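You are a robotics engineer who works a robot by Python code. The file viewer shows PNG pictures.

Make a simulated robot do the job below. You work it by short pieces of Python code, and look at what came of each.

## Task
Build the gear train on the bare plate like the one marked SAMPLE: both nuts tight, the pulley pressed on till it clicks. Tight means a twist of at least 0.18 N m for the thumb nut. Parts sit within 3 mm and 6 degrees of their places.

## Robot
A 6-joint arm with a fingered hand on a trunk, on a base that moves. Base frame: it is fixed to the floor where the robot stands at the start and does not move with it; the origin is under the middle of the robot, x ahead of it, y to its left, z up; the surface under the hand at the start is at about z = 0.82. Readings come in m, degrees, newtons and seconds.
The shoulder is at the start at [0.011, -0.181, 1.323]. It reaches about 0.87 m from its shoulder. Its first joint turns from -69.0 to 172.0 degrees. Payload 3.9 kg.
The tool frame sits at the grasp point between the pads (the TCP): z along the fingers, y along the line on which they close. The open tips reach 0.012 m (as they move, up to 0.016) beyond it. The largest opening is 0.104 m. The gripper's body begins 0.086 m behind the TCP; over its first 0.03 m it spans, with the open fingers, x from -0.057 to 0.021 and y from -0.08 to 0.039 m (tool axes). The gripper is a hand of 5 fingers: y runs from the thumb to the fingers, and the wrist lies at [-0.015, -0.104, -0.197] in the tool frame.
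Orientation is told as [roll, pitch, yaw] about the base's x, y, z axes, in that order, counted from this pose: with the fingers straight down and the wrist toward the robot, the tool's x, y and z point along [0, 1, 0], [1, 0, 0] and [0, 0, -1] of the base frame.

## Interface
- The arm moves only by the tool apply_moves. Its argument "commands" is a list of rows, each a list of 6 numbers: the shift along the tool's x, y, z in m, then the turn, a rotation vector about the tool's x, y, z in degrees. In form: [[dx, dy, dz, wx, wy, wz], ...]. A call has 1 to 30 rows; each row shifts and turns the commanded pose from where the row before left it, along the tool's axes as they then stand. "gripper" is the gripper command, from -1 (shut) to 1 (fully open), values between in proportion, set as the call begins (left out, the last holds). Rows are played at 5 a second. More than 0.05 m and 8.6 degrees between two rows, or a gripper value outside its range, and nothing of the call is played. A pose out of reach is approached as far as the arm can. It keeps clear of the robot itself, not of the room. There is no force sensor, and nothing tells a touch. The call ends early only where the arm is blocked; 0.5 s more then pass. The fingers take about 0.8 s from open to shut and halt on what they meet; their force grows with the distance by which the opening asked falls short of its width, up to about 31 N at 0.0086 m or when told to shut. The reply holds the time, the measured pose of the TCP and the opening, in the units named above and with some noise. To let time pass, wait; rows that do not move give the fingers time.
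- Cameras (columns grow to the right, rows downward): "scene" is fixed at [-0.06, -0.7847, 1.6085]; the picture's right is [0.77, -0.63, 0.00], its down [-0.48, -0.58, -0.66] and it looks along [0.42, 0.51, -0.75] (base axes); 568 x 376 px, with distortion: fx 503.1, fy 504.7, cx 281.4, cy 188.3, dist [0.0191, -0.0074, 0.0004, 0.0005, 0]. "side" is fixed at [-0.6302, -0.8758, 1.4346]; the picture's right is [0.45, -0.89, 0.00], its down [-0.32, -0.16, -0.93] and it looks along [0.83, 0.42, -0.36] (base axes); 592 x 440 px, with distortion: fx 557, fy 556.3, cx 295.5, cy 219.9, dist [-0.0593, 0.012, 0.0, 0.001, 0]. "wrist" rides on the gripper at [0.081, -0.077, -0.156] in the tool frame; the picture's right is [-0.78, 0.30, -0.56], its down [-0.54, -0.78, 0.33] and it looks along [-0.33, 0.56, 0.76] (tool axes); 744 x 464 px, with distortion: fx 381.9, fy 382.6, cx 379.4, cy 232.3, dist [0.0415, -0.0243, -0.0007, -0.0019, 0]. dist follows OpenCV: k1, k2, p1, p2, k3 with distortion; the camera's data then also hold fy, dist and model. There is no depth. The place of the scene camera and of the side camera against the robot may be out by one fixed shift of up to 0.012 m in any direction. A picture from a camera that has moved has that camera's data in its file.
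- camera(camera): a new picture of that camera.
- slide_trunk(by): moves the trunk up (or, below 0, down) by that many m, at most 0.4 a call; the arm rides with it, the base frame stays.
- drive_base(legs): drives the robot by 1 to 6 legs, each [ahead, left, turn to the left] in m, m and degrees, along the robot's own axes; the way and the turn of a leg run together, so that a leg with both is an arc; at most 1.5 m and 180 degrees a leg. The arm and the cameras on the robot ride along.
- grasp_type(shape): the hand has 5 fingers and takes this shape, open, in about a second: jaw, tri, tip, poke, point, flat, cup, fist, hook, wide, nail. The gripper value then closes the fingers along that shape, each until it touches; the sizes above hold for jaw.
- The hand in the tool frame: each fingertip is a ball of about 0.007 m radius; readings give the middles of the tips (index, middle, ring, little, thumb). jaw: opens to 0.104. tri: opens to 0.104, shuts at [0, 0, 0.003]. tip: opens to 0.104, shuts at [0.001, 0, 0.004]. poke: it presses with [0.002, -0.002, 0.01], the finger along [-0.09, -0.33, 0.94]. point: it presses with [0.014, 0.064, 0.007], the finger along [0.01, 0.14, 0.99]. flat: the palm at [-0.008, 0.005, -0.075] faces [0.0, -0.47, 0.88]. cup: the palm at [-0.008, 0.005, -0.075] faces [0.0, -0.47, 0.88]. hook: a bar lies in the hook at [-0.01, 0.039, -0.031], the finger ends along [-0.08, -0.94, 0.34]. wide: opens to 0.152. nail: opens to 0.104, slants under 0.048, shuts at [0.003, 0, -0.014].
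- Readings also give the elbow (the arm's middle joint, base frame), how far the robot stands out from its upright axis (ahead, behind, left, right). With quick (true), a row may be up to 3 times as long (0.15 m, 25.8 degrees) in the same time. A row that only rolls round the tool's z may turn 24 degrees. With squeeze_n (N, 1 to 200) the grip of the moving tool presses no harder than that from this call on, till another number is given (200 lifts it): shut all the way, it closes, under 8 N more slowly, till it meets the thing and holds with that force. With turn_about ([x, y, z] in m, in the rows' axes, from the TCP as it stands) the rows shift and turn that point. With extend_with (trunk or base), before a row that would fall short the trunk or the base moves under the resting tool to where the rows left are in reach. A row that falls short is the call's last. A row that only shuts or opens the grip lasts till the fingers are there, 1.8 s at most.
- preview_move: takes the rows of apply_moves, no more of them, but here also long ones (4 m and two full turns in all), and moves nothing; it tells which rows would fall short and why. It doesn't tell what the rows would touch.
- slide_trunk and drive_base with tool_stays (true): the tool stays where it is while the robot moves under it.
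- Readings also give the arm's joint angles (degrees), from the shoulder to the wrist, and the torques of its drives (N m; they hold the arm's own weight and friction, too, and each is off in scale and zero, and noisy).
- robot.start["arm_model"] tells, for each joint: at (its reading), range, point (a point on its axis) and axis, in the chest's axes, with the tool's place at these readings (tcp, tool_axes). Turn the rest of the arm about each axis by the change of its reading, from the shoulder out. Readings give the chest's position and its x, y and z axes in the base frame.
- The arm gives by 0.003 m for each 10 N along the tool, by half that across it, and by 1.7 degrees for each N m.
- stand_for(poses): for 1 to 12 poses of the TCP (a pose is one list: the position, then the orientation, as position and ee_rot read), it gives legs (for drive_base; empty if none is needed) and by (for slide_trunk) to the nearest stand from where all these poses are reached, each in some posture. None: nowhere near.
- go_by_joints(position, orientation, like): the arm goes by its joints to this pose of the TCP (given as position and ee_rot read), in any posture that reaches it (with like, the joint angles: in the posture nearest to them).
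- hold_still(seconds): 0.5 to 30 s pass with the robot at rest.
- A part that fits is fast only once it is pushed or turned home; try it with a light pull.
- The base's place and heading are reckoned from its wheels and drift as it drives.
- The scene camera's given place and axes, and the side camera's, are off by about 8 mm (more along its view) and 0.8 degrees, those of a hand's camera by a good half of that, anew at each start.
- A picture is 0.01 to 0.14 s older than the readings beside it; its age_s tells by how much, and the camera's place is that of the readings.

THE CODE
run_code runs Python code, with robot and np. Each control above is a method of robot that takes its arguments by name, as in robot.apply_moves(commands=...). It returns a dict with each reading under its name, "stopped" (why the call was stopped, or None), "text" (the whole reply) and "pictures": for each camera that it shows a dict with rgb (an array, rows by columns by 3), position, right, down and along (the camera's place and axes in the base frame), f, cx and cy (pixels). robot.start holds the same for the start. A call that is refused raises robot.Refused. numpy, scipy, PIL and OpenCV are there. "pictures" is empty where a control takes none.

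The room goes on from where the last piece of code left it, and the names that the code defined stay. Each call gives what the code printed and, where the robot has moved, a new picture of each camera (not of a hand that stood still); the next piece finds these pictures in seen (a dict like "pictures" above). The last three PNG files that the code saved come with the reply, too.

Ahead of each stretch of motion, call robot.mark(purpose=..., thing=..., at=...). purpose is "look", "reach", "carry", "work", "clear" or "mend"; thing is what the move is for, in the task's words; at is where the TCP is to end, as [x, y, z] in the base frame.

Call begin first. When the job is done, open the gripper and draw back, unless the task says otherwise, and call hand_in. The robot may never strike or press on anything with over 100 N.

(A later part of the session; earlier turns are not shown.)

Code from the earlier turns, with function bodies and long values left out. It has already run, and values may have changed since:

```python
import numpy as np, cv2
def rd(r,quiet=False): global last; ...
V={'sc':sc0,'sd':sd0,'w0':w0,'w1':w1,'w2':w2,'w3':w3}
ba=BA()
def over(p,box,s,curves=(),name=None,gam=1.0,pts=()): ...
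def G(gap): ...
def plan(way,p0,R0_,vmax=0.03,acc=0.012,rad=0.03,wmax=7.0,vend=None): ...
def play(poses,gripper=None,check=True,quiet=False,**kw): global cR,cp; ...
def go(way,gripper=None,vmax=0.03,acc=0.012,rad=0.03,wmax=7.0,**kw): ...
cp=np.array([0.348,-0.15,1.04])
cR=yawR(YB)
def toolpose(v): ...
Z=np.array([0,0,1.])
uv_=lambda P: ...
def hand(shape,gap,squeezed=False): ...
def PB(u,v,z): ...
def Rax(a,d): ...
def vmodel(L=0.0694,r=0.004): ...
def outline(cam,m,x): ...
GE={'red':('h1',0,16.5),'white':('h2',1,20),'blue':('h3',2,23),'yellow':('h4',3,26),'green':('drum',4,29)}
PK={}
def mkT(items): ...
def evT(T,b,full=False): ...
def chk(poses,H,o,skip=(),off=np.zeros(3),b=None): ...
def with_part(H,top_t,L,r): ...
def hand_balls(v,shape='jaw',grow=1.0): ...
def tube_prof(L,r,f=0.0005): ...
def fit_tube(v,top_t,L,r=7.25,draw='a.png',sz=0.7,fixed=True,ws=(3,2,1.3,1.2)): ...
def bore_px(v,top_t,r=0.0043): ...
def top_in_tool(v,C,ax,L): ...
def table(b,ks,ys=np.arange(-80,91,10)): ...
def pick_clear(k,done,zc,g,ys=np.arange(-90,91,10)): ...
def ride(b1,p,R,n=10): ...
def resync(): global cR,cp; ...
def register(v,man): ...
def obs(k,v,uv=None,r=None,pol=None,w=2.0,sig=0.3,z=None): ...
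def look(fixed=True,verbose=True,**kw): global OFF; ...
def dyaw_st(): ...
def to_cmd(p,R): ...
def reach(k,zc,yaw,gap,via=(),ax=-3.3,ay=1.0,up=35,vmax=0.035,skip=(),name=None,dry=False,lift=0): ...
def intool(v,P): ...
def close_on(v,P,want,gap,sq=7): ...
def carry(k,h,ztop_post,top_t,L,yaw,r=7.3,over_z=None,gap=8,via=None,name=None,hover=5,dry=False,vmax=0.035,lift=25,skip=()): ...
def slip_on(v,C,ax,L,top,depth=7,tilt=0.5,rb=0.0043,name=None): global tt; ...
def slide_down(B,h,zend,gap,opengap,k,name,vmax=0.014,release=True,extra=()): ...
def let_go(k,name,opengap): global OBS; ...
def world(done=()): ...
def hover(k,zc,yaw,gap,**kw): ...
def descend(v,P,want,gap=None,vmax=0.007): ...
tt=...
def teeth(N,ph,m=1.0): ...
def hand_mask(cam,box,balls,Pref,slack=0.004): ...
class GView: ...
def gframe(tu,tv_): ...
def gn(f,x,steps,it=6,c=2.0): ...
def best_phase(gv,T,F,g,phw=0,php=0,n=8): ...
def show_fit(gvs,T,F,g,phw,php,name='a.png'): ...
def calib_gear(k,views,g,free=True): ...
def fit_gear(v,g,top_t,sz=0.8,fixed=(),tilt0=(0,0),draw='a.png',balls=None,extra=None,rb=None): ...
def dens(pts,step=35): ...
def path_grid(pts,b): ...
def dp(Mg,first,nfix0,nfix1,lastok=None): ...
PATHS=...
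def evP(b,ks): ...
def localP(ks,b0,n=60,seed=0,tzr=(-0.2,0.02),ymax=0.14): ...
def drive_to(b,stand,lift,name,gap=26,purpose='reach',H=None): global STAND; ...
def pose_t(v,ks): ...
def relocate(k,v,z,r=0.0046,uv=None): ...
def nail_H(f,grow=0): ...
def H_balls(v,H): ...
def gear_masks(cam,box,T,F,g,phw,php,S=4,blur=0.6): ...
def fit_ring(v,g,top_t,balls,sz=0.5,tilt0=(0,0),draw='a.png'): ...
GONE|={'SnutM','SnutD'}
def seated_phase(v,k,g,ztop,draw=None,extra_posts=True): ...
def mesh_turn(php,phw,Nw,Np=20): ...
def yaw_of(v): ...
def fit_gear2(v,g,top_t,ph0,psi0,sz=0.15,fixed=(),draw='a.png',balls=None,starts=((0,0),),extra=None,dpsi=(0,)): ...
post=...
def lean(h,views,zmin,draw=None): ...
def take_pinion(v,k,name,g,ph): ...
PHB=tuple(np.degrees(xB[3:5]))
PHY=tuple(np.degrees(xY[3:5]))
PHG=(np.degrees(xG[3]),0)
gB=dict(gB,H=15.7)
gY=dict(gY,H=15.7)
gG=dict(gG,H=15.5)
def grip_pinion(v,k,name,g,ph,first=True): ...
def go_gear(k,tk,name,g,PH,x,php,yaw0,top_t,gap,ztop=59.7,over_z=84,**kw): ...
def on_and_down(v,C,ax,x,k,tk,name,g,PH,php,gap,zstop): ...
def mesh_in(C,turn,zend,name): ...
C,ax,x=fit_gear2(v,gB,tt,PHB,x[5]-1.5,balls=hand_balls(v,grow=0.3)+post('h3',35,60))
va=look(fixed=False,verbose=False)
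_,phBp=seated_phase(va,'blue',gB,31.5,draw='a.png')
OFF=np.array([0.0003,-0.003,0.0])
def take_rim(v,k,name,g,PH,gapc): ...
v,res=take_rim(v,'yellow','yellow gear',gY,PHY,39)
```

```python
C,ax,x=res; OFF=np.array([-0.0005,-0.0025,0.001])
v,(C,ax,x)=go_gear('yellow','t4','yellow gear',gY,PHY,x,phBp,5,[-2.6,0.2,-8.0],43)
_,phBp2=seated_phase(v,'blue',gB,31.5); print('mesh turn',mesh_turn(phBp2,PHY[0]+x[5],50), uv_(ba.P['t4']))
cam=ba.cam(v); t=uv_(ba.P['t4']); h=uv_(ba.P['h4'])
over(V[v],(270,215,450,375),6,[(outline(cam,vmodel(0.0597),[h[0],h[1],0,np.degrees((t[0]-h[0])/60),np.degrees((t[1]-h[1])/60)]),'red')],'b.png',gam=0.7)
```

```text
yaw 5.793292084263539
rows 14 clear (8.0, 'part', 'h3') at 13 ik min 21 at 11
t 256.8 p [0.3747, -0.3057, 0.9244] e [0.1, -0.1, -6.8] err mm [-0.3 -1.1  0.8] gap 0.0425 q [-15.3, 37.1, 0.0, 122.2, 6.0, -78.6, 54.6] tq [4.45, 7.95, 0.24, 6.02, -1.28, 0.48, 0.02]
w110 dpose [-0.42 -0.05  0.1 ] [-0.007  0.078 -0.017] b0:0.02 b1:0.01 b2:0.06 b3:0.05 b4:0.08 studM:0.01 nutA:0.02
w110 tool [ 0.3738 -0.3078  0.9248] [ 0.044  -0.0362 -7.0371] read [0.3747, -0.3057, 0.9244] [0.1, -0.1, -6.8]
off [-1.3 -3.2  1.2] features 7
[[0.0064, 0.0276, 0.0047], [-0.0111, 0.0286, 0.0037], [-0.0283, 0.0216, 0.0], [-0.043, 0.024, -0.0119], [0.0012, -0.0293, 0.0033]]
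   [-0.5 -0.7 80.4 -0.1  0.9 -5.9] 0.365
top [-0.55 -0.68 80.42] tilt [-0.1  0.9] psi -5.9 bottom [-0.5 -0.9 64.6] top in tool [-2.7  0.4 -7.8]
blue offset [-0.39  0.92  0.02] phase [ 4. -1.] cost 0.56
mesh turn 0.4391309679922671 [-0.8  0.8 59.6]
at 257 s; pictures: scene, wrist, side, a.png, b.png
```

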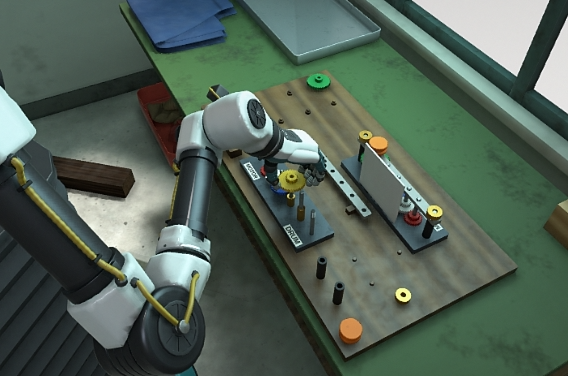

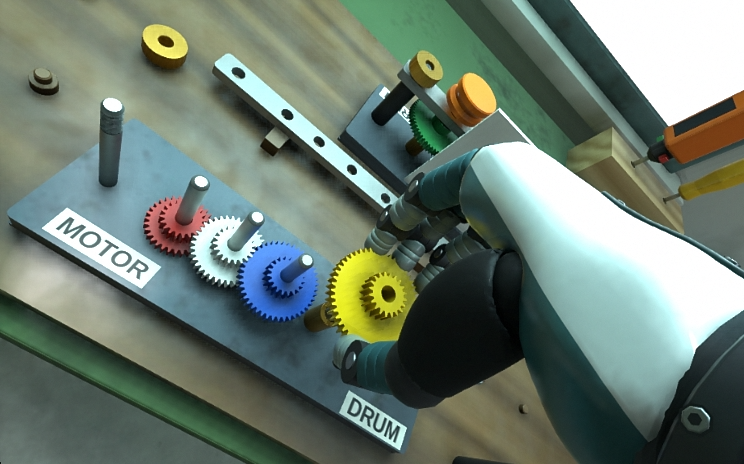

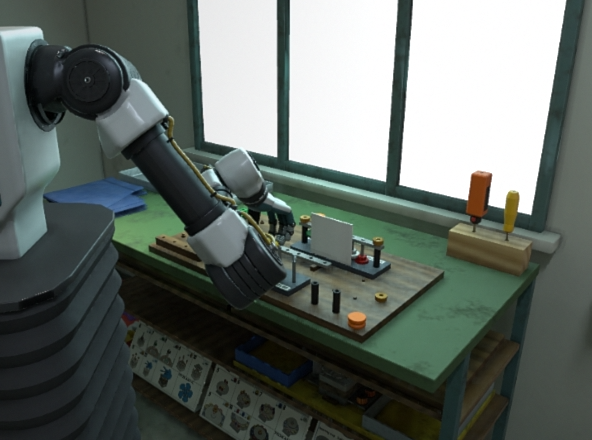

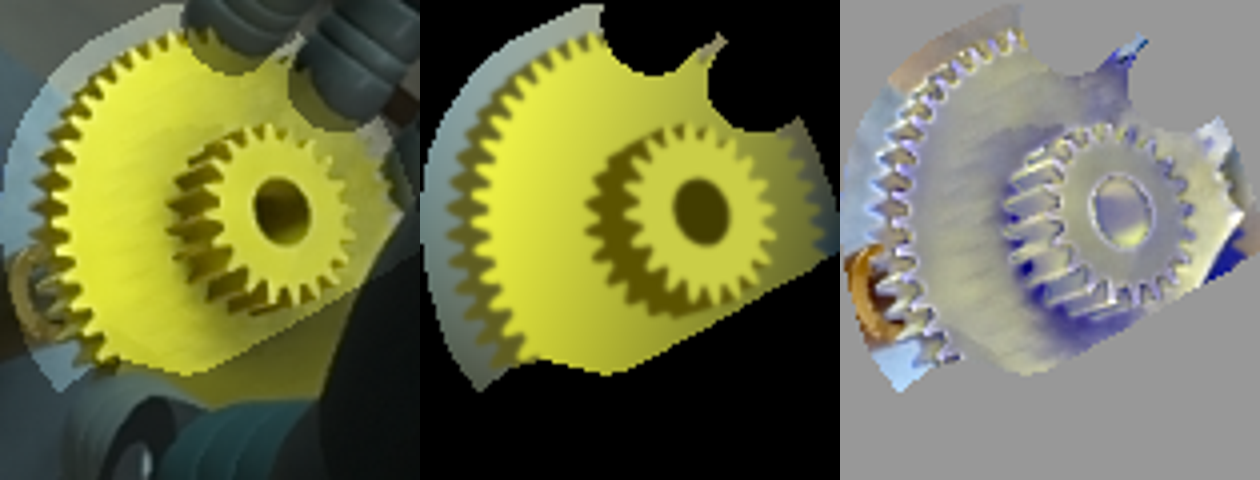

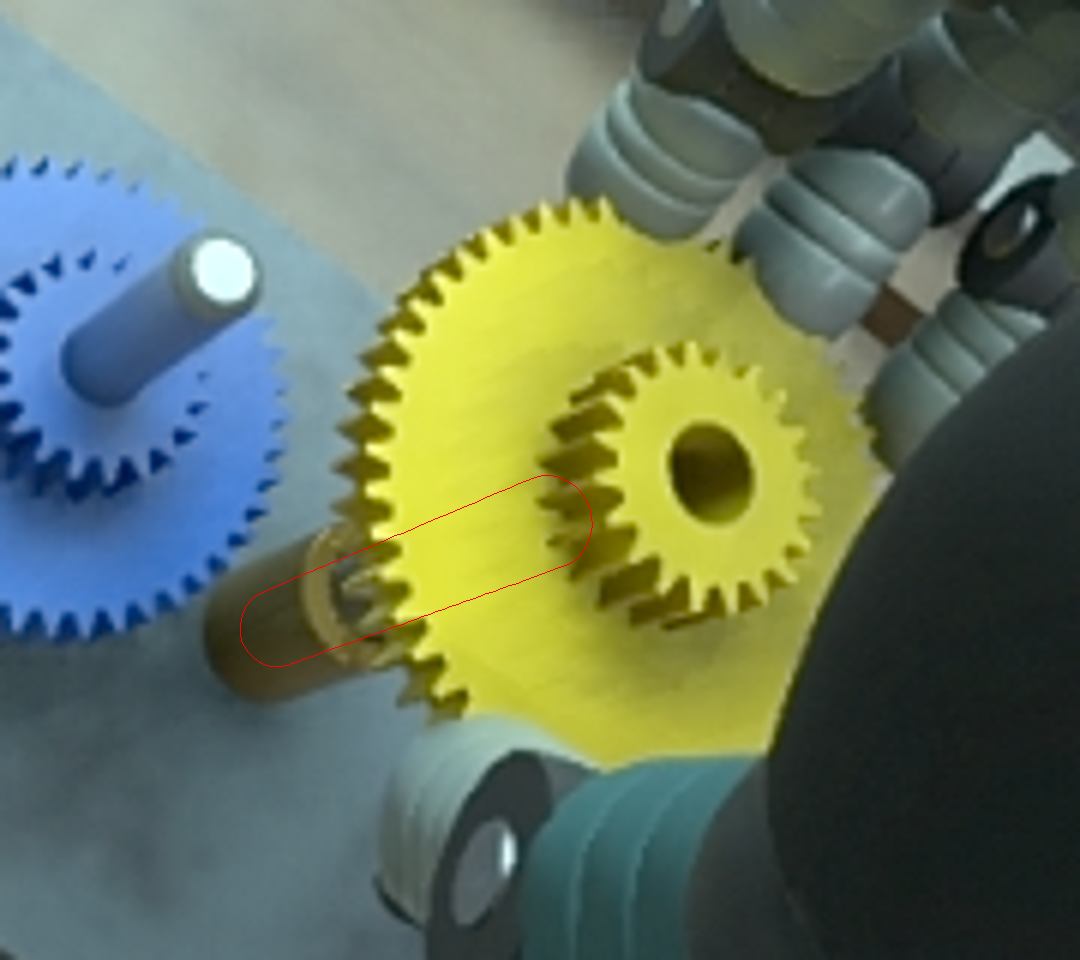

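```python
import inspect
print(v, uv_(C) if len(C)==3 else C, ax, x)
```

```text
w110 [-0.5 -0.9 64.6] [0.0027 0.0164 0.9999] [-0.5458 -0.6752 80.4157 -0.0563  0.9488 -5.9118]
at 257 s; pictures: none, as the robot has not moved
```

```python
v,res=on_and_down(v,C,ax,x,'yellow','t4','yellow gear',gY,PHY,phBp2,43,35)
print(v,res)
```

```text
w111 tool [ 0.3745 -0.3061  0.9133] [ 0.487   0.0386 -7.0108] read [0.3759, -0.304, 0.9136] [0.4, 0.0, -6.8]
off [-0.6 -3.2  0.8] features 8
bore px [388.1209 293.4274] [388.1145 293.4331] bottom now [-0.2  1.1 53.1] [[0.0064, 0.0276, 0.0047], [-0.0111, 0.0286, 0.0037], [-0.0283, 0.0216, 0.0], [-0.043, 0.024, -0.0119], [0.0012, -0.0293, 0.0033]]
True
rows 4 clear (14.7, 'index', 'blue') at 3 ik min 24 at 0
t 259.4 p [0.3751, -0.3035, 0.8946] e [0.4, 0.0, -6.8] err mm [0.  0.5 0.2] gap 0.0425 q [-15.1, 32.5, 0.0, 117.7, 3.1, -74.2, 52.1] tq [4.02, 8.04, 0.2, 6.34, -1.3, 0.48, -0.05]
w112 tool [ 0.3742 -0.3059  0.8948] [ 0.4644  0.063  -7.0515] read [0.3751, -0.3035, 0.8946] [0.4, 0.0, -6.8]
off [-0.9 -2.   0.4] features 6
   [-0.3  0.9 50.  -0.2  0.4 -5.9] 0.403
top [-0.31  0.94 49.98] tilt [-0.2  0.4] psi -5.9 bottom [-0.3  0.8 34.2] top in tool [-3.   0.6 -7.4]
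mesh turn 0.43642355272815225
w112 (array([ 0.3744, -0.3092,  0.8865]), array([-0.0018,  0.0084,  1.    ]), array([-0.3148,  0.9378, 49.9802, -0.2059,  0.445 , -5.9091]))
at 259 s; pictures: scene, wrist, side, a.png
```

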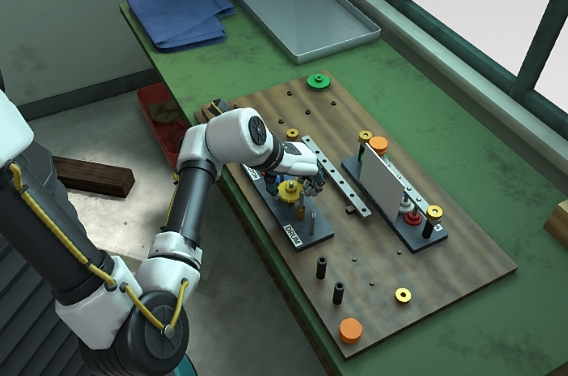

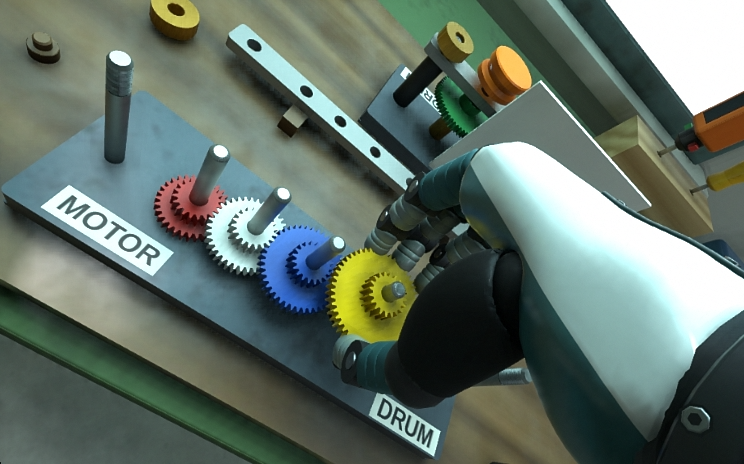

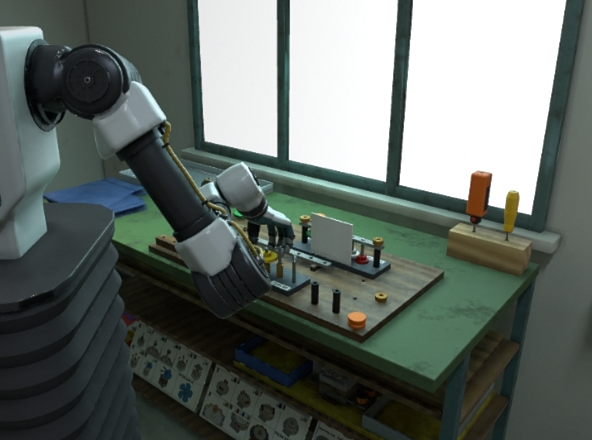

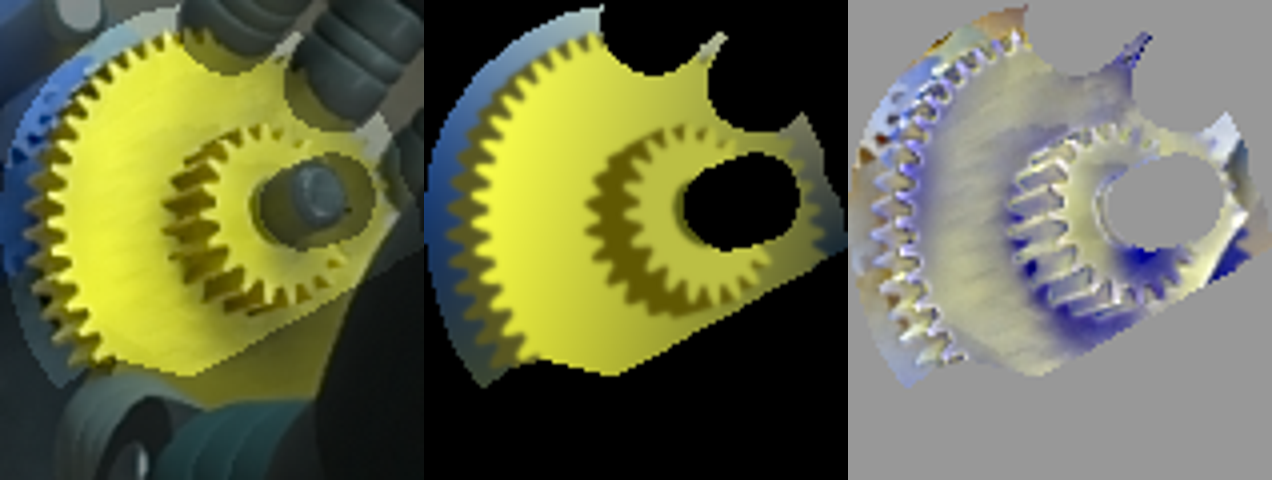

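```python
C,ax,x=res; v=mesh_in(C,0.44,23.9,'yellow gear')
```

```text
t 260.8 p [0.3727, -0.3033, 0.8832] e [0.5, 0.0, -6.3] err mm [-2.4  0.7 -0.9] gap 0.0425 q [-15.4, 31.4, 0.0, 116.2, 2.4, -72.3, 51.2] tq [3.73, 7.05, 0.54, 6.33, -1.37, 0.5, 0.0]
[[0.0064, 0.0276, 0.0047], [-0.0111, 0.0286, 0.0037], [-0.0283, 0.0216, 0.0], [-0.043, 0.024, -0.0119], [0.0012, -0.0293, 0.0033]]
w113 tool [ 0.3732 -0.3058  0.8844] [ 0.5809  0.0928 -6.5532] read [0.3727, -0.3033, 0.8832] [0.5, 0.0, -6.3]
off [-1.8 -1.8  0.3] features 5
top by hand [-1.5  1.1 40. ]
at 261 s; pictures: scene, wrist, side, b.png
```

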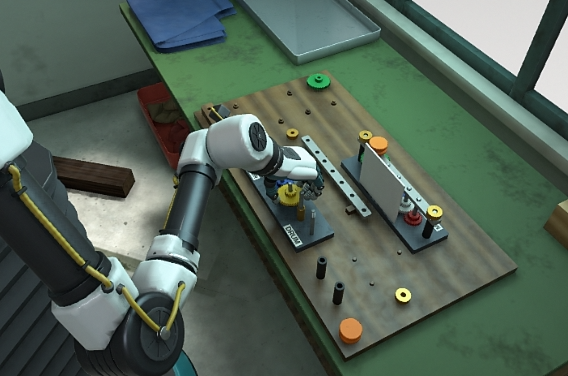

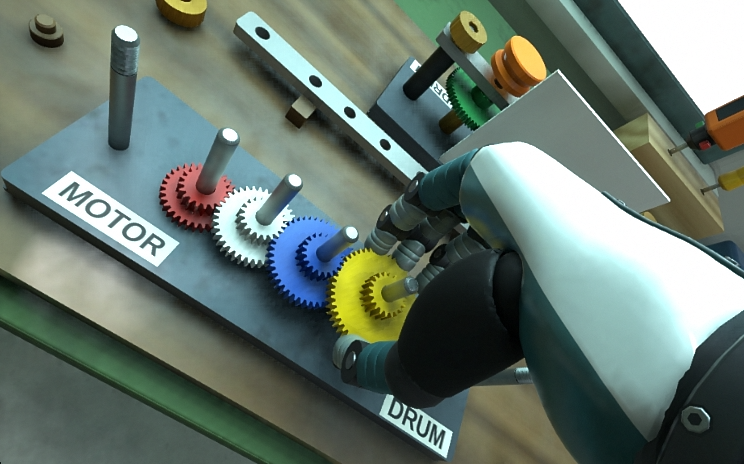

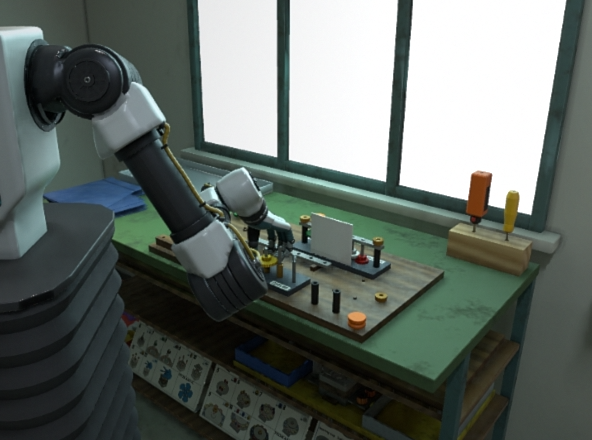

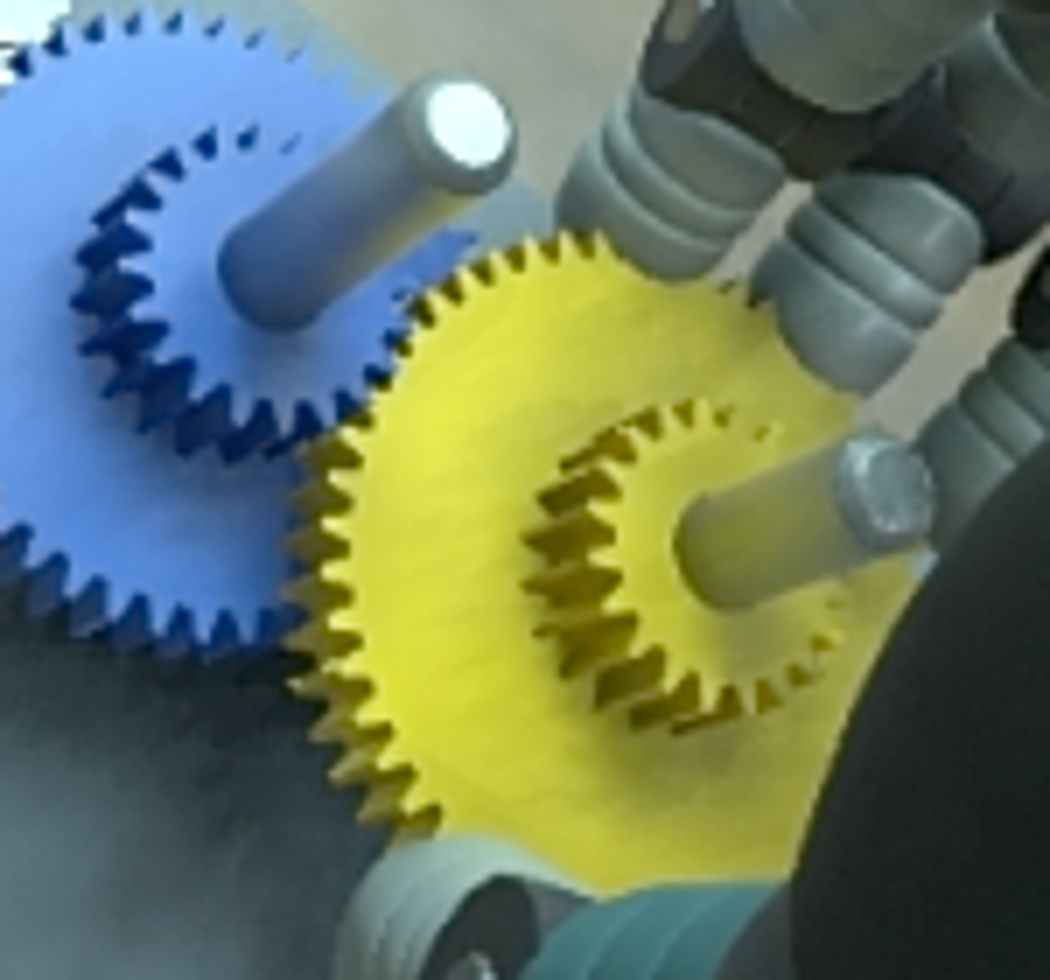

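```python
let_go('yellow','yellow gear',56)
v=look(fixed=False)
phYw,phYp=seated_phase(v,'yellow',gY,39.5,draw='a.png')
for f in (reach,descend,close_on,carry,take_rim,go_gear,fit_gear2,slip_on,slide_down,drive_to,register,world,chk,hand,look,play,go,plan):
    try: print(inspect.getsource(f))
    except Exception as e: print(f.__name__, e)
```

```text
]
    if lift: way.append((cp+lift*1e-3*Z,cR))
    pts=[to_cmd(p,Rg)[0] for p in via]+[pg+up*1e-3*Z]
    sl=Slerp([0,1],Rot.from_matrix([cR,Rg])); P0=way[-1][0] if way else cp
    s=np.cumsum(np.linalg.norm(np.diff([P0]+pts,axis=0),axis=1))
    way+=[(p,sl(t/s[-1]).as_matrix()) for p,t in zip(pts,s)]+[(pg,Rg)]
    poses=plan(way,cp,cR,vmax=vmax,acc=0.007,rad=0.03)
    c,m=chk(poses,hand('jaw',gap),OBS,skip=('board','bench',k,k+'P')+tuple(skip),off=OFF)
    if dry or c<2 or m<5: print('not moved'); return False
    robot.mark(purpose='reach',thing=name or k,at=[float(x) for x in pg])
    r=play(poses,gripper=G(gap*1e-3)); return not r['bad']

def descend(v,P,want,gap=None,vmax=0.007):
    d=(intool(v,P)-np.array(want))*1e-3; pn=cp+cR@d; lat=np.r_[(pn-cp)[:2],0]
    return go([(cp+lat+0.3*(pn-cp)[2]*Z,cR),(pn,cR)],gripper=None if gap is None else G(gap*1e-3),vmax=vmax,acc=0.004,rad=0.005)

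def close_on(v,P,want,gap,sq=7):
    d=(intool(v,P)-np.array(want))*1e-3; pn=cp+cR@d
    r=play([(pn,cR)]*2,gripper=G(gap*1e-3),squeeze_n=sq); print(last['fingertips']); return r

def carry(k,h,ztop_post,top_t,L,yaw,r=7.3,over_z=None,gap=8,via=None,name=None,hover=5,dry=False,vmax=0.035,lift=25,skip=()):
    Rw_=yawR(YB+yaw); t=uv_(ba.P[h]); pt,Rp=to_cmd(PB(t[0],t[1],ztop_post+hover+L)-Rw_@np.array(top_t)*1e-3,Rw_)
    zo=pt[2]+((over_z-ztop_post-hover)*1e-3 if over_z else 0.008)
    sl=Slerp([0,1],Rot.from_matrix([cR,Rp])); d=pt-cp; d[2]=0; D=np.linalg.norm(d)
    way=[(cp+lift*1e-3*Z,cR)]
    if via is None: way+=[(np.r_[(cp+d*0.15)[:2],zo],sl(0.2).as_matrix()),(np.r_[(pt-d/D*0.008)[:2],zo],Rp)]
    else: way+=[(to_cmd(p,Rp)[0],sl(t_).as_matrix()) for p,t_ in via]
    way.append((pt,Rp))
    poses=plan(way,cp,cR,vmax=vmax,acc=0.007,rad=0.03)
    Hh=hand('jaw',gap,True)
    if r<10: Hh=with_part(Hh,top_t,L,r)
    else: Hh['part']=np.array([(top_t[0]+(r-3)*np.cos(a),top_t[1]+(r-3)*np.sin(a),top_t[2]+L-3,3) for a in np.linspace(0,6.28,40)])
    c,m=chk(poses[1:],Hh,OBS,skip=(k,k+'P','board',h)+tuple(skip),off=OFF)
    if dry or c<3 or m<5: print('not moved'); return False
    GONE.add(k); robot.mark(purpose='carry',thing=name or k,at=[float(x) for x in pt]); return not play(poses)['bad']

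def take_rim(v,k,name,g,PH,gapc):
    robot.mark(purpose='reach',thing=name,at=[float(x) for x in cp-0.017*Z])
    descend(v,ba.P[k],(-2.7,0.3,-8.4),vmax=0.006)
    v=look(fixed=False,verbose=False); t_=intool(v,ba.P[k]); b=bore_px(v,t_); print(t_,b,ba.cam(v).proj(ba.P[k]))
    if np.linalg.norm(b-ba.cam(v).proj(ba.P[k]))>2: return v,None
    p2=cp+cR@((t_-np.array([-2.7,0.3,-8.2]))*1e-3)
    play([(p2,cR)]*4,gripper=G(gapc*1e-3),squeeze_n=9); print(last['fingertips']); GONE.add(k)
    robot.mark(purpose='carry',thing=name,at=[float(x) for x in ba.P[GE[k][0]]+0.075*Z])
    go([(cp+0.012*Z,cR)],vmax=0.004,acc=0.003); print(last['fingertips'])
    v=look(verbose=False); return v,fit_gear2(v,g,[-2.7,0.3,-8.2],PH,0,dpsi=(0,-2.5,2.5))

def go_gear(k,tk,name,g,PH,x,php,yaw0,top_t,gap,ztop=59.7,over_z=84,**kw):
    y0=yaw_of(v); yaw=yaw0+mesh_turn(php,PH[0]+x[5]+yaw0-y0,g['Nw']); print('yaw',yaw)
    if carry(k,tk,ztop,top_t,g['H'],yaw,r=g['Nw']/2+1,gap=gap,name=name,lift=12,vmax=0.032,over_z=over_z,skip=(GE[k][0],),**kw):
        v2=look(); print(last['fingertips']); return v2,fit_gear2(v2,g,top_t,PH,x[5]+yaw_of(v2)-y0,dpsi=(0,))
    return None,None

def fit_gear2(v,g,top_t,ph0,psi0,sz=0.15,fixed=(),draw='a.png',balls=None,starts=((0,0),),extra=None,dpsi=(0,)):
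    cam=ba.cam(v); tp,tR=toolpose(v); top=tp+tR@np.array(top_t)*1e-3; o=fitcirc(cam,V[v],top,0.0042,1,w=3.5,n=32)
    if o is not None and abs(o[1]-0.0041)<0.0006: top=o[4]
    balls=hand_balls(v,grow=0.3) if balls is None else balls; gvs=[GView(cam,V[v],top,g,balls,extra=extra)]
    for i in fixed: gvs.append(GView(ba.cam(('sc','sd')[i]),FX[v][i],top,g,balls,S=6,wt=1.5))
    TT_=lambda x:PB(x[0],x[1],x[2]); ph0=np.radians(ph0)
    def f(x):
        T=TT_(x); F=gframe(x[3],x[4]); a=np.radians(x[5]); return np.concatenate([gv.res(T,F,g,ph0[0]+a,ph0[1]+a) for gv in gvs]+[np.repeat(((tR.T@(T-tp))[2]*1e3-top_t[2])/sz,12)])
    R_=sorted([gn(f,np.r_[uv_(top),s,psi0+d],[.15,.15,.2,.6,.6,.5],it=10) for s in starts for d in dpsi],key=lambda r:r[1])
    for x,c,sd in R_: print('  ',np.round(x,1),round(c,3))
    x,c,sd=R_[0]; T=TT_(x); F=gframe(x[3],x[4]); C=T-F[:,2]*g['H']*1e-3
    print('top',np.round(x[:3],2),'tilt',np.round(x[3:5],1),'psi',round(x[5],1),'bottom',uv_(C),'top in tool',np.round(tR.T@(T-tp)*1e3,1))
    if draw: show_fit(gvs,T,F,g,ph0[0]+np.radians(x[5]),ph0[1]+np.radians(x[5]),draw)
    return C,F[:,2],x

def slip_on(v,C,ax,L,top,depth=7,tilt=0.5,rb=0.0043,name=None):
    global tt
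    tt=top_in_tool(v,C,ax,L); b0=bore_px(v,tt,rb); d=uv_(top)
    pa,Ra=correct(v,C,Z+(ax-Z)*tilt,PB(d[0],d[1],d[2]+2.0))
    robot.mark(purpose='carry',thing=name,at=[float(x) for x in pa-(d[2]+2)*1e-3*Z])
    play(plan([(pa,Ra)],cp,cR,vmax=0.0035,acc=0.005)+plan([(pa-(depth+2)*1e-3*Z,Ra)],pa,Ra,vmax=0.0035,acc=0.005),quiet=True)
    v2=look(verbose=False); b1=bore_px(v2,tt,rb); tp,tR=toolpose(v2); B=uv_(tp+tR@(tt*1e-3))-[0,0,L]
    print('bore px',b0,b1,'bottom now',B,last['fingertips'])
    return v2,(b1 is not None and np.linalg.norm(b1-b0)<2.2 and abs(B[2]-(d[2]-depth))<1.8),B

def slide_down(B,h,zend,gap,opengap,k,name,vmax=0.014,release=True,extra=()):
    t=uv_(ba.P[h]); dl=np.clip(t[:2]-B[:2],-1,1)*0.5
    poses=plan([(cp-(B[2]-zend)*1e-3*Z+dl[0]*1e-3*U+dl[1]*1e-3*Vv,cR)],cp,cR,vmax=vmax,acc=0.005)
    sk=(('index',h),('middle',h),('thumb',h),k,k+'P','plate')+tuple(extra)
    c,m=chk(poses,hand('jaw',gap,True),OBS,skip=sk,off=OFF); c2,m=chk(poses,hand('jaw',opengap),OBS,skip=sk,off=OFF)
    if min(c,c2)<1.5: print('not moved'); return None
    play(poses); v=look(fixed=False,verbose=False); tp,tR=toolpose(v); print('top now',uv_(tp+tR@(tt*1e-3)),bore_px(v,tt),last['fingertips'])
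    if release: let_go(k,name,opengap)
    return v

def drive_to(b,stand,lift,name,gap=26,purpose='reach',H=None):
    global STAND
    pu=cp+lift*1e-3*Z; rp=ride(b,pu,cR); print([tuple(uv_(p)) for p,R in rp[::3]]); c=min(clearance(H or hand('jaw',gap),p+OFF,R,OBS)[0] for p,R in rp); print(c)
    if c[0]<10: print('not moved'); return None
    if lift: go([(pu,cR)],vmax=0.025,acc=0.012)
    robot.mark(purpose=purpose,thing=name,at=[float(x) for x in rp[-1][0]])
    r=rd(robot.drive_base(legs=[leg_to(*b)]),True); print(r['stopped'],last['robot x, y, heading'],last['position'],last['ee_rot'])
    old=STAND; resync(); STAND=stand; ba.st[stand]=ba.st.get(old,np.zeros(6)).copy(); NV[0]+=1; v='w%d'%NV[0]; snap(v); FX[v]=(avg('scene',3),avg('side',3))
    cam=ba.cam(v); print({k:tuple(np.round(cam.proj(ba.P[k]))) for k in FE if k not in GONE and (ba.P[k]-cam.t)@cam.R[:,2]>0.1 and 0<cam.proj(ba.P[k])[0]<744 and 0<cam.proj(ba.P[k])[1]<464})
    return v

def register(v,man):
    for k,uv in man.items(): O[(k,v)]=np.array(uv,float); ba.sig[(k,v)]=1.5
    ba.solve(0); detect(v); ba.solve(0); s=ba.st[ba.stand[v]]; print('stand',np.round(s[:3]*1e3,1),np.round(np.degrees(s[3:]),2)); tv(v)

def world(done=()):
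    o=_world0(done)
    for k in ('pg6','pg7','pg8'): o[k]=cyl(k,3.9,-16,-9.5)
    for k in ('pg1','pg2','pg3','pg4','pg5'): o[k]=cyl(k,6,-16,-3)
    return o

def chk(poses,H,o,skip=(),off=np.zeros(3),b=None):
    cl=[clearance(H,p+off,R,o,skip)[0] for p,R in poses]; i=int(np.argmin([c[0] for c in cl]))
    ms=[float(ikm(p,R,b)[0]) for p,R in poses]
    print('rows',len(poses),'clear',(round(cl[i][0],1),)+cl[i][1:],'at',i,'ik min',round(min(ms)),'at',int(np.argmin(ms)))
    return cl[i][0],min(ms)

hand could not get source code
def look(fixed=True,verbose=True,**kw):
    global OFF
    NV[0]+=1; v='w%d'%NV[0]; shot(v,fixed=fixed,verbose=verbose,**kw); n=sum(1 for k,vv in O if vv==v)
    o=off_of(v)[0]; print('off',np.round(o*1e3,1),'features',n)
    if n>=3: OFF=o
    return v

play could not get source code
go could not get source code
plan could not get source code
at 262 s; pictures: scene, wrist, side, a.png
```

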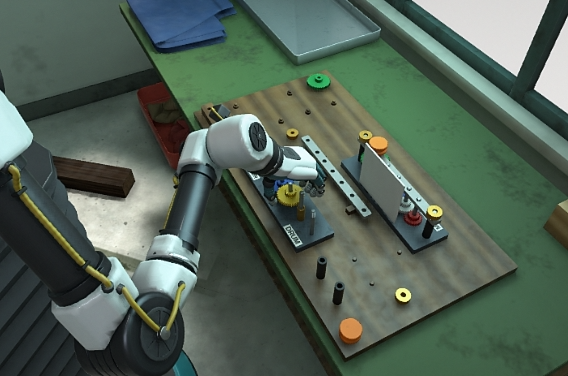

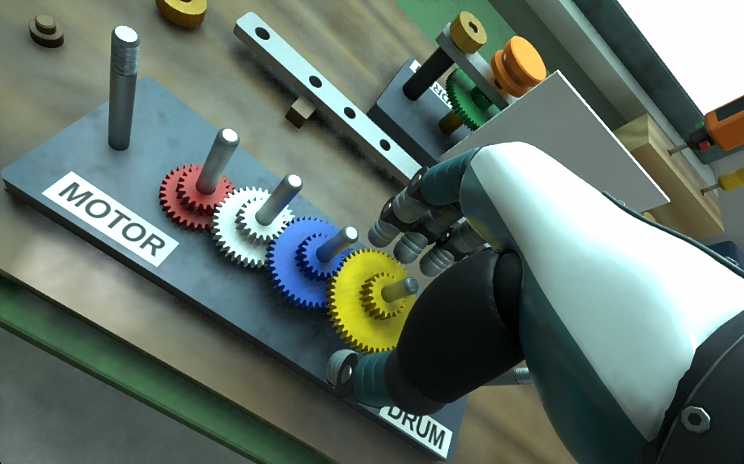

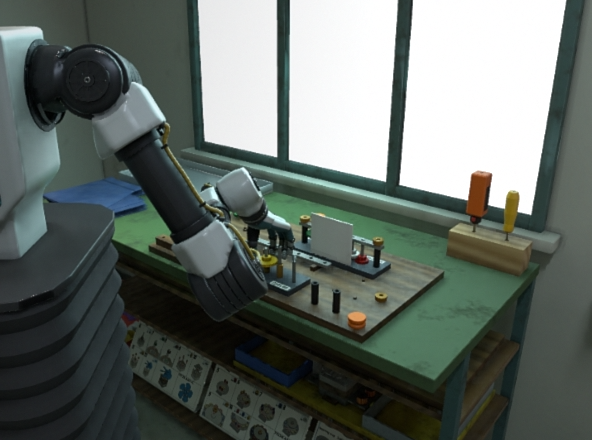

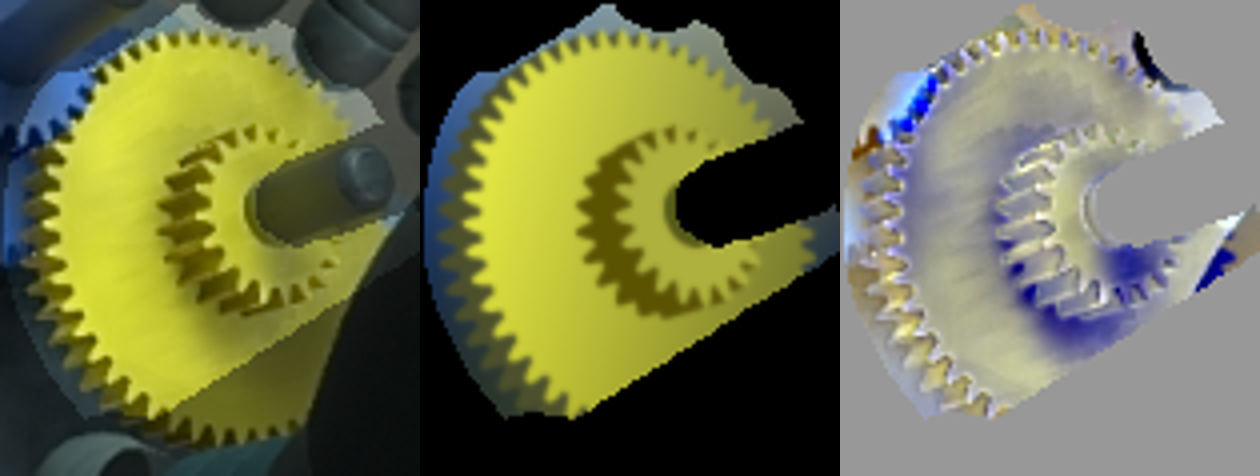

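```python
print(v,phYw,phYp, PHY, PHG, gG, gY)
phYw,phYp=seated_phase(v,'yellow',gY,39.5)
print('expected pinion phase', PHY[1]+x[5]+0.44, 'wheel', PHY[0]+x[5]+.44)
import types
names=[n for n,f in globals().items() if isinstance(f,types.FunctionType)]
print(names)
```

```text
w114 1.2013312189117666 -17.05783524691725 (np.float64(-0.7773217632266365), np.float64(6.250864935977075)) (np.float64(2.6567441278038415), 0) {'Nw': 56, 'Np': -9, 'hp': np.float64(8.74189745721585), 'H': 15.5, 'rb': np.float64(4.105791883354317)} {'Nw': 50, 'Np': 20, 'hp': np.float64(8.939039650168555), 'H': 15.7, 'rb': np.float64(4.050031249859607)}
yellow offset [-1.03  0.71 -0.5 ] phase [  1.2 -17.1] cost 0.45
expected pinion phase 0.7818066914543853 wheel -6.246380007749326
['crop', 'least_squares', 'avg', 'rpy2R', 'R2rpy', 'camR', 'tri', 'unc', 'A', 'A0', 'W', 'row_to', 'prev', 'rod', 'fk', 'jac', 'ik', 'allik', 'tochest', 'margin', 'evalstand', 'bx', 'rodb', 'fkb', 'ikb', 'margb', 'G', 'chest_of', 'evalb', 'evalb2', 'pose', 'show', 'marg2', 'mk', 'ev', 'search', 'rd', 'leg_to', 'chest_now', 'map_coordinates', 'gaussian_filter', 'gray', 'samp', 'edges', 'fitcirc', 'a3', 'b3', 'c2', 'add', 'se', 'ball_outline', 'circ3', 'over', 'sheet', 'toolcam', 'refine', 'yawR', 'plan', 'rows_of', 'brief', 'play', 'go', 'snap', 'detect', 'toolpose', 'tv', 'fitball', 'f', 'fkread', 'ex_tips', 'toolpose_', 'fo', 'ex_fixed', 'grip', 'cyl_lines', 'frame', 'sil', 'occ_ball', 'rgbf', 'fitsolid', 'shaft_prof', 'thumb_balls', 'fit_shaft', 'blob', 'align', 'retarget', 'cam_in_tool', 'fit_shaft2', 'where', 'shot', 'onaxis', 'tiltR', 'release', 'pick_shaft_approach', 'pick_and_carry_shaft', 'insert_shaft', 'lying_model', 'notbehind', 'uv_', 'drawhand', 'chain', 'hand', 'clearance', 'PB', 'obstacles', 'ikm', 'Rax', 'graspR',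 'pathclear', 'leanR', 'lean', 'Rr', 'lookshaft', 'fit_lying', 'lm', '_obst0', 'obstacles2', 'tips', 'mkpath', 'vmodel', 'outline', 'fit_v', 'mm', 'correct', 'best_views', 'ring', 'cyl', 'world', 'tcp_for', 'mkT', 'evT', 'bestfor', 'T_for', 'local', 'chk', 'off_of', 'ftips', 'with_part', 'hand_balls', 'tube_prof', 'fit_tube', 'bore_px', 'top_in_tool', 'table', 'pick_clear', 'ride', 'resync', 'register', 'obs', 'look', 'dyaw_st', 'to_cmd', 'reach', 'intool', 'close_on', 'carry', 'slip_on', 'slide_down', 'let_go', '_world0', 'hover', 'descend', 'teeth', 'gear_masks', 'hand_mask', 'gframe', 'gn', 'best_phase', 'show_fit', 'calib_gear', 'fit_gear', 'dens', 'path_grid', 'dp', 'evP', 'localP', 'drive_to', 'pose_t', 'relocate', 'nail_H', 'H_balls', '_gm0', 'fit_ring', 'wy', 'seated_phase', 'mesh_turn', 'yaw_of', 'fit_gear2', 'post', 'take_pinion', 'grip_pinion', 'go_gear', 'on_and_down', 'mesh_in', 'take_rim']
at 262 s; pictures: none, as the robot has not moved
```

```python
import time
phYp=0.85
print(PK)
print({k:(len(v_[0]) if hasattr(v_[0],'__len__') else v_[0],) for k,v_ in PATHS.items()})
print(robot.start['arm_model'])
ys=np.arange(-120,151,10)
ks=[('green',12,60),('drum',36,100),('slA',28,70),('slB',28,70),('studD',42,125),('studM',42,125),('nutA',-4,40),('nutB',-4,40),('pul',-4,40),('b3',2,40),('h3',52,80)]
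table((-0.013,0.14,-10,0),ks,ys)
```

```text
{'sp4': (np.float64(18.4), [np.int64(-90), np.int64(-80), np.int64(-70), np.int64(-60), np.int64(-50), np.int64(-40), np.int64(-30), np.int64(-20), np.int64(-10), np.int64(0), np.int64(10), np.int64(20), np.int64(30), np.int64(40), np.int64(50), np.int64(60), np.int64(70), np.int64(80), np.int64(90)]), 'sp1': (np.float64(-7.9), [np.int64(-90), np.int64(-80), np.int64(-70), np.int64(-60), np.int64(-50), np.int64(-40), np.int64(-30), np.int64(-20), np.int64(-10), np.int64(0), np.int64(10), np.int64(20), np.int64(30), np.int64(40), np.int64(50), np.int64(60), np.int64(70), np.int64(80), np.int64(90)]), 'sp2': (np.float64(-3.9), [np.int64(-90), np.int64(-80), np.int64(-70), np.int64(-60), np.int64(-50), np.int64(-40), np.int64(-30), np.int64(-20)]), 'sp3': (np.float64(4.300000000000001), [np.int64(-90), np.int64(-80), np.int64(-70), np.int64(-60), np.int64(-50), np.int64(20), np.int64(30), np.int64(40), np.int64(50), np.int64(60), np.int64(70), np.int64(80), np.int64(90)]), 'red': (np.float64(-1.3), [np.int64(-90), np.int64(-80), np.int64(-70), np.int64(-60), np.int64(-50), np.int64(-40), np.int64(-30), np.int64(-20), np.int64(-10), np.int64(0), np.int64(10), np.int64(20), np.int64(30), np.int64(40), np.int64(50), np.int64(60), np.int64(70), np.int64(80), np.int64(90)]), 'white': (np.float64(-1.4), [np.int64(-90), np.int64(-80), np.int64(-70), np.int64(-60), np.int64(-50), np.int64(-40), np.int64(-30), np.int64(-20), np.int64(-10), np.int64(0), np.int64(10), np.int64(20), np.int64(30), np.int64(40), np.int64(50), np.int64(60), np.int64(70), np.int64(80), np.int64(90)]), 'slA': (np.float64(29.5), [np.int64(-90), np.int64(-80), np.int64(-70), np.int64(-60), np.int64(-50), np.int64(-40), np.int64(-30), np.int64(-20), np.int64(-10),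 np.int64(0), np.int64(10), np.int64(20), np.int64(30), np.int64(40), np.int64(50), np.int64(60), np.int64(70), np.int64(80), np.int64(90)]), 'slB': (np.float64(29.5), [np.int64(-90), np.int64(-80), np.int64(-70), np.int64(-60), np.int64(-50), np.int64(-40), np.int64(-30), np.int64(-20), np.int64(-10), np.int64(0), np.int64(10), np.int64(20), np.int64(30), np.int64(40), np.int64(50), np.int64(60), np.int64(70), np.int64(80), np.int64(90)]), 'blue': (np.float64(4.7), [np.int64(-90), np.int64(-80), np.int64(-70), np.int64(-60), np.int64(-50), np.int64(-40), np.int64(-30), np.int64(-20), np.int64(-10), np.int64(0), np.int64(10), np.int64(20), np.int64(30), np.int64(40), np.int64(50), np.int64(60), np.int64(70), np.int64(80), np.int64(90)]), 'yellow': (np.float64(4.7), [np.int64(-90), np.int64(-80), np.int64(-70), np.int64(-60), np.int64(-50), np.int64(-40), np.int64(-30), np.int64(-20), np.int64(-10), np.int64(0), np.int64(10), np.int64(20), np.int64(30), np.int64(40), np.int64(50), np.int64(60), np.int64(70), np.int64(80), np.int64(90)]), 'green': (np.float64(4.6), [np.int64(-90), np.int64(-80), np.int64(-70), np.int64(-60), np.int64(-50), np.int64(-40), np.int64(-30), np.int64(-20), np.int64(-10), np.int64(0), np.int64(10), np.int64(20), np.int64(30), np.int64(40), np.int64(50), np.int64(60), np.int64(70), np.int64(80), np.int64(90)]), 'nutA': (np.float64(-6.4), [np.int64(20), np.int64(30), np.int64(40), np.int64(50), np.int64(60), np.int64(70), np.int64(80)]), 'nutB': (np.float64(-6.6), [np.int64(-90), np.int64(-80), np.int64(-70), np.int64(-60), np.int64(-50), np.int64(-40), np.int64(-30), np.int64(-20), np.int64(-10), np.int64(0), np.int64(10), np.int64(20), np.int64(30), np.int64(40), np.int64(50), np.int64(60), np.int64(70), np.int64(80), np.int64(90)]), 'pul': (np.float64(-1.5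), [np.int64(-90), np.int64(-80), np.int64(-70), np.int64(-60), np.int64(-50), np.int64(-40), np.int64(-30), np.int64(-20), np.int64(-10), np.int64(0), np.int64(10), np.int64(20), np.int64(30), np.int64(40), np.int64(50), np.int64(60), np.int64(70), np.int64(80), np.int64(90)])}
{'sp1': (11,), 'white': (14,), 'blue': (11,), 'yellow': (13,), 'green': (14,)}
{'at': [-43.39, 128.71, 0.0, 96.49, 85.36, -7.44, 43.67], 'range': [[-66.0, 170.0], [-23.0, 147.0], [0.0, 0.0], [2.0, 144.0], [-164.0, 164.0], [-115.0, 115.0], [-172.0, 172.0]], 'point': [[0.0387, -0.1064, 0.0015], [0.0387, -0.1761, 0.0018], [0.0813, -0.2534, 0.0472], [0.2024, -0.4339, 0.1328], [0.283, -0.4487, 0.0729], [0.4559, -0.4756, -0.0522], [0.4892, -0.4759, -0.096]], 'axis': [[0.0, -1.0, 0.0039], [-0.7274, 0.0027, 0.6862], [0.0, 0.0, 0.0], [0.5355, 0.6275, 0.5652], [0.6742, 0.0854, -0.7336], [0.5503, -0.7206, 0.4218], [0.6048, -0.0044, -0.7964]], 'slides': [False, False, False, False, False, False, False], 'tcp': [0.5611, -0.4617, -0.2492], 'tool_axes': [[-0.0006, 1.0, -0.0059], [1.0, 0.0006, 0.0037], [0.0037, -0.0059, -1.0]]}
(-0.013, 0.14, -10, 0)
        -120 -110 -100 -90 -80 -70 -60 -50 -40 -30 -20 -10   0  10  20  30  40  50  60  70  80  90 100 110 120 130 140 150
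green   -50 -50 -50 -50 -50 -50 -50 -50 -50 -50 -50 -50 -50 -50 -50 -50 -50 -50 -50 -50 -50 -50 -50 -50 -50 -50 -50 -50
drum     -4  -1   3   7  11  15  19  23  27  32  34  34  34  36  38  42  44  37  29  21  13   5  -1  -7 -10 -50 -50 -50
slA       6   9  13  17  21  27  32  39  45  44  39  36  34  34  36  37  37  33  26  13 -50 -50 -50 -50 -50 -50 -50 -50
slB      13  15  19  23  28  33  39  46  45  40  36  34  34  34  34  30  21 -50 -50 -50 -50 -50 -50 -50 -50 -50 -50 -50
studD    -5  -2   2   6  10  13  17  22  27  33  35  35  35  34  35  37  40  36  27  18   9   2  -4 -50 -50 -50 -50 -50
studM   -11  -6  -8 -10 -13 -15 -16 -17 -16 -13 -10  -5   1   7  14  20  22  20  17  13   8   2  -4 -10 -16 -21 -25 -28
nutA    -50 -50  -7  -8  -8  -8  -8  -7  -6  -5  -4  -1   3   7  12  17  21  23  25  25  21  18 -50 -50 -50 -50 -50 -50
nutB    -50 -50 -50 -50 -50 -50 -50  11  13   6 -50 -50 -50 -50 -50 -50 -50 -50 -50 -50 -50 -50 -50 -50 -50 -50 -50 -50
pul      10  28  31  34  39  44  50  48  44  40  37  35  30  22 -50 -50 -50 -50 -50 -50 -50 -50 -50 -50 -50 -50 -50 -50
b3      -50 -50  14  14  15  16  17  19  22  24  27  30  34  38  42  43  39  35  21 -50 -50 -50 -50 -50 -50 -50 -50 -50
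h3       -5   0   4   9   9   9   9  11  13  17  22  28  31  32  33  36  39  35  29  22  15   8   1  -5 -10 -14 -17 -18
at 262 s; pictures: none, as the robot has not moved
```

```python
YY=np.arange(-130,151,10)
def yrange(k,b,z0=63,z1=80,th=5):
    e=evT(mkT([(k,ba.P[k],z0,z1,list(YY))]),b,True)[k]; m=np.array([a for a,_ in e]); best=(0,0,0); i=0
    while i<len(m):
        if m[i]>=th:
            j=i
            while j+1<len(m) and m[j+1]>=th: j+=1
            if YY[j]-YY[i]>best[0]: best=(int(YY[j]-YY[i]),int(YY[i]),int(YY[j]))
            i=j
        i+=1
    return best
t0=time.time(); R_=[]
for y in (-0.1,-0.04,0.02,0.08,0.14):
  for dx in (0,-0.05,-0.1):
    xx=0.198*y/0.98+dx
    for h in (-30,-15,0,15,30):
        for tz in (0,-0.08,-0.16):
            b=(round(xx,3),y,h,tz); R_.append((b,yrange('studM',b),yrange('studD',b)))
print(time.time()-t0)
for key in (lambda r:r[1][0],lambda r:min(r[1][0],r[2][0])):
    for r in sorted(R_,key=key,reverse=True)[:12]: print(r)
    print()
print(yrange('studM',(-0.013,0.14,-10,0)),yrange('studD',(-0.013,0.14,-10,0)))
```

```text
25.043715000152588
((-0.072, 0.14, 0, 0), (190, -90, 100), (190, -100, 90))
((-0.108, -0.04, 30, 0), (180, -40, 140), (0, 0, 0))
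((-0.084, 0.08, 15, 0), (180, -60, 120), (40, 80, 120))
((-0.12, -0.1, 30, -0.08), (150, -20, 130), (0, 0, 0))
((-0.096, 0.02, 15, -0.08), (150, -40, 110), (10, 110, 120))
((-0.072, 0.14, 0, -0.08), (150, -60, 90), (40, -70, -30))
((-0.022, 0.14, 0, -0.08), (140, -40, 100), (20, 70, 90))
((-0.12, -0.1, 30, 0), (130, 0, 130), (10, 140, 150))
((-0.096, 0.02, 15, 0), (130, -10, 120), (40, 80, 120))
((-0.02, -0.1, 30, 0), (120, 30, 150), (0, 0, 0))
((-0.07, -0.1, 30, 0), (120, 20, 140), (0, 0, 0))
((0.004, 0.02, 15, 0), (120, 10, 130), (10, 140, 150))

((-0.072, 0.14, 0, 0), (190, -90, 100), (190, -100, 90))
((-0.084, 0.08, 0, 0), (90, 10, 100), (190, -90, 100))
((-0.034, 0.08, 0, 0), (90, 10, 100), (70, -80, -10))
((-0.072, 0.14, -15, 0), (70, 20, 90), (190, -120, 70))
((-0.12, -0.1, 15, 0), (60, 50, 110), (180, -60, 120))
((-0.096, 0.02, 0, 0), (60, 40, 100), (190, -90, 100))
((-0.084, 0.08, 0, -0.08), (90, 0, 90), (60, -60, 0))
((0.028, 0.14, -15, 0), (60, 20, 80), (180, -100, 80))
((-0.022, 0.14, -15, 0), (60, 20, 80), (210, -120, 90))
((-0.022, 0.14, 0, 0), (120, -20, 100), (60, -90, -30))
((-0.072, 0.14, -15, -0.08), (60, 10, 70), (190, -110, 80))
((-0.07, -0.1, 15, 0), (50, 60, 110), (50, -50, 0))

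(80, 10, 90) (190, -100, 90)
at 262 s; pictures: none, as the robot has not moved
```

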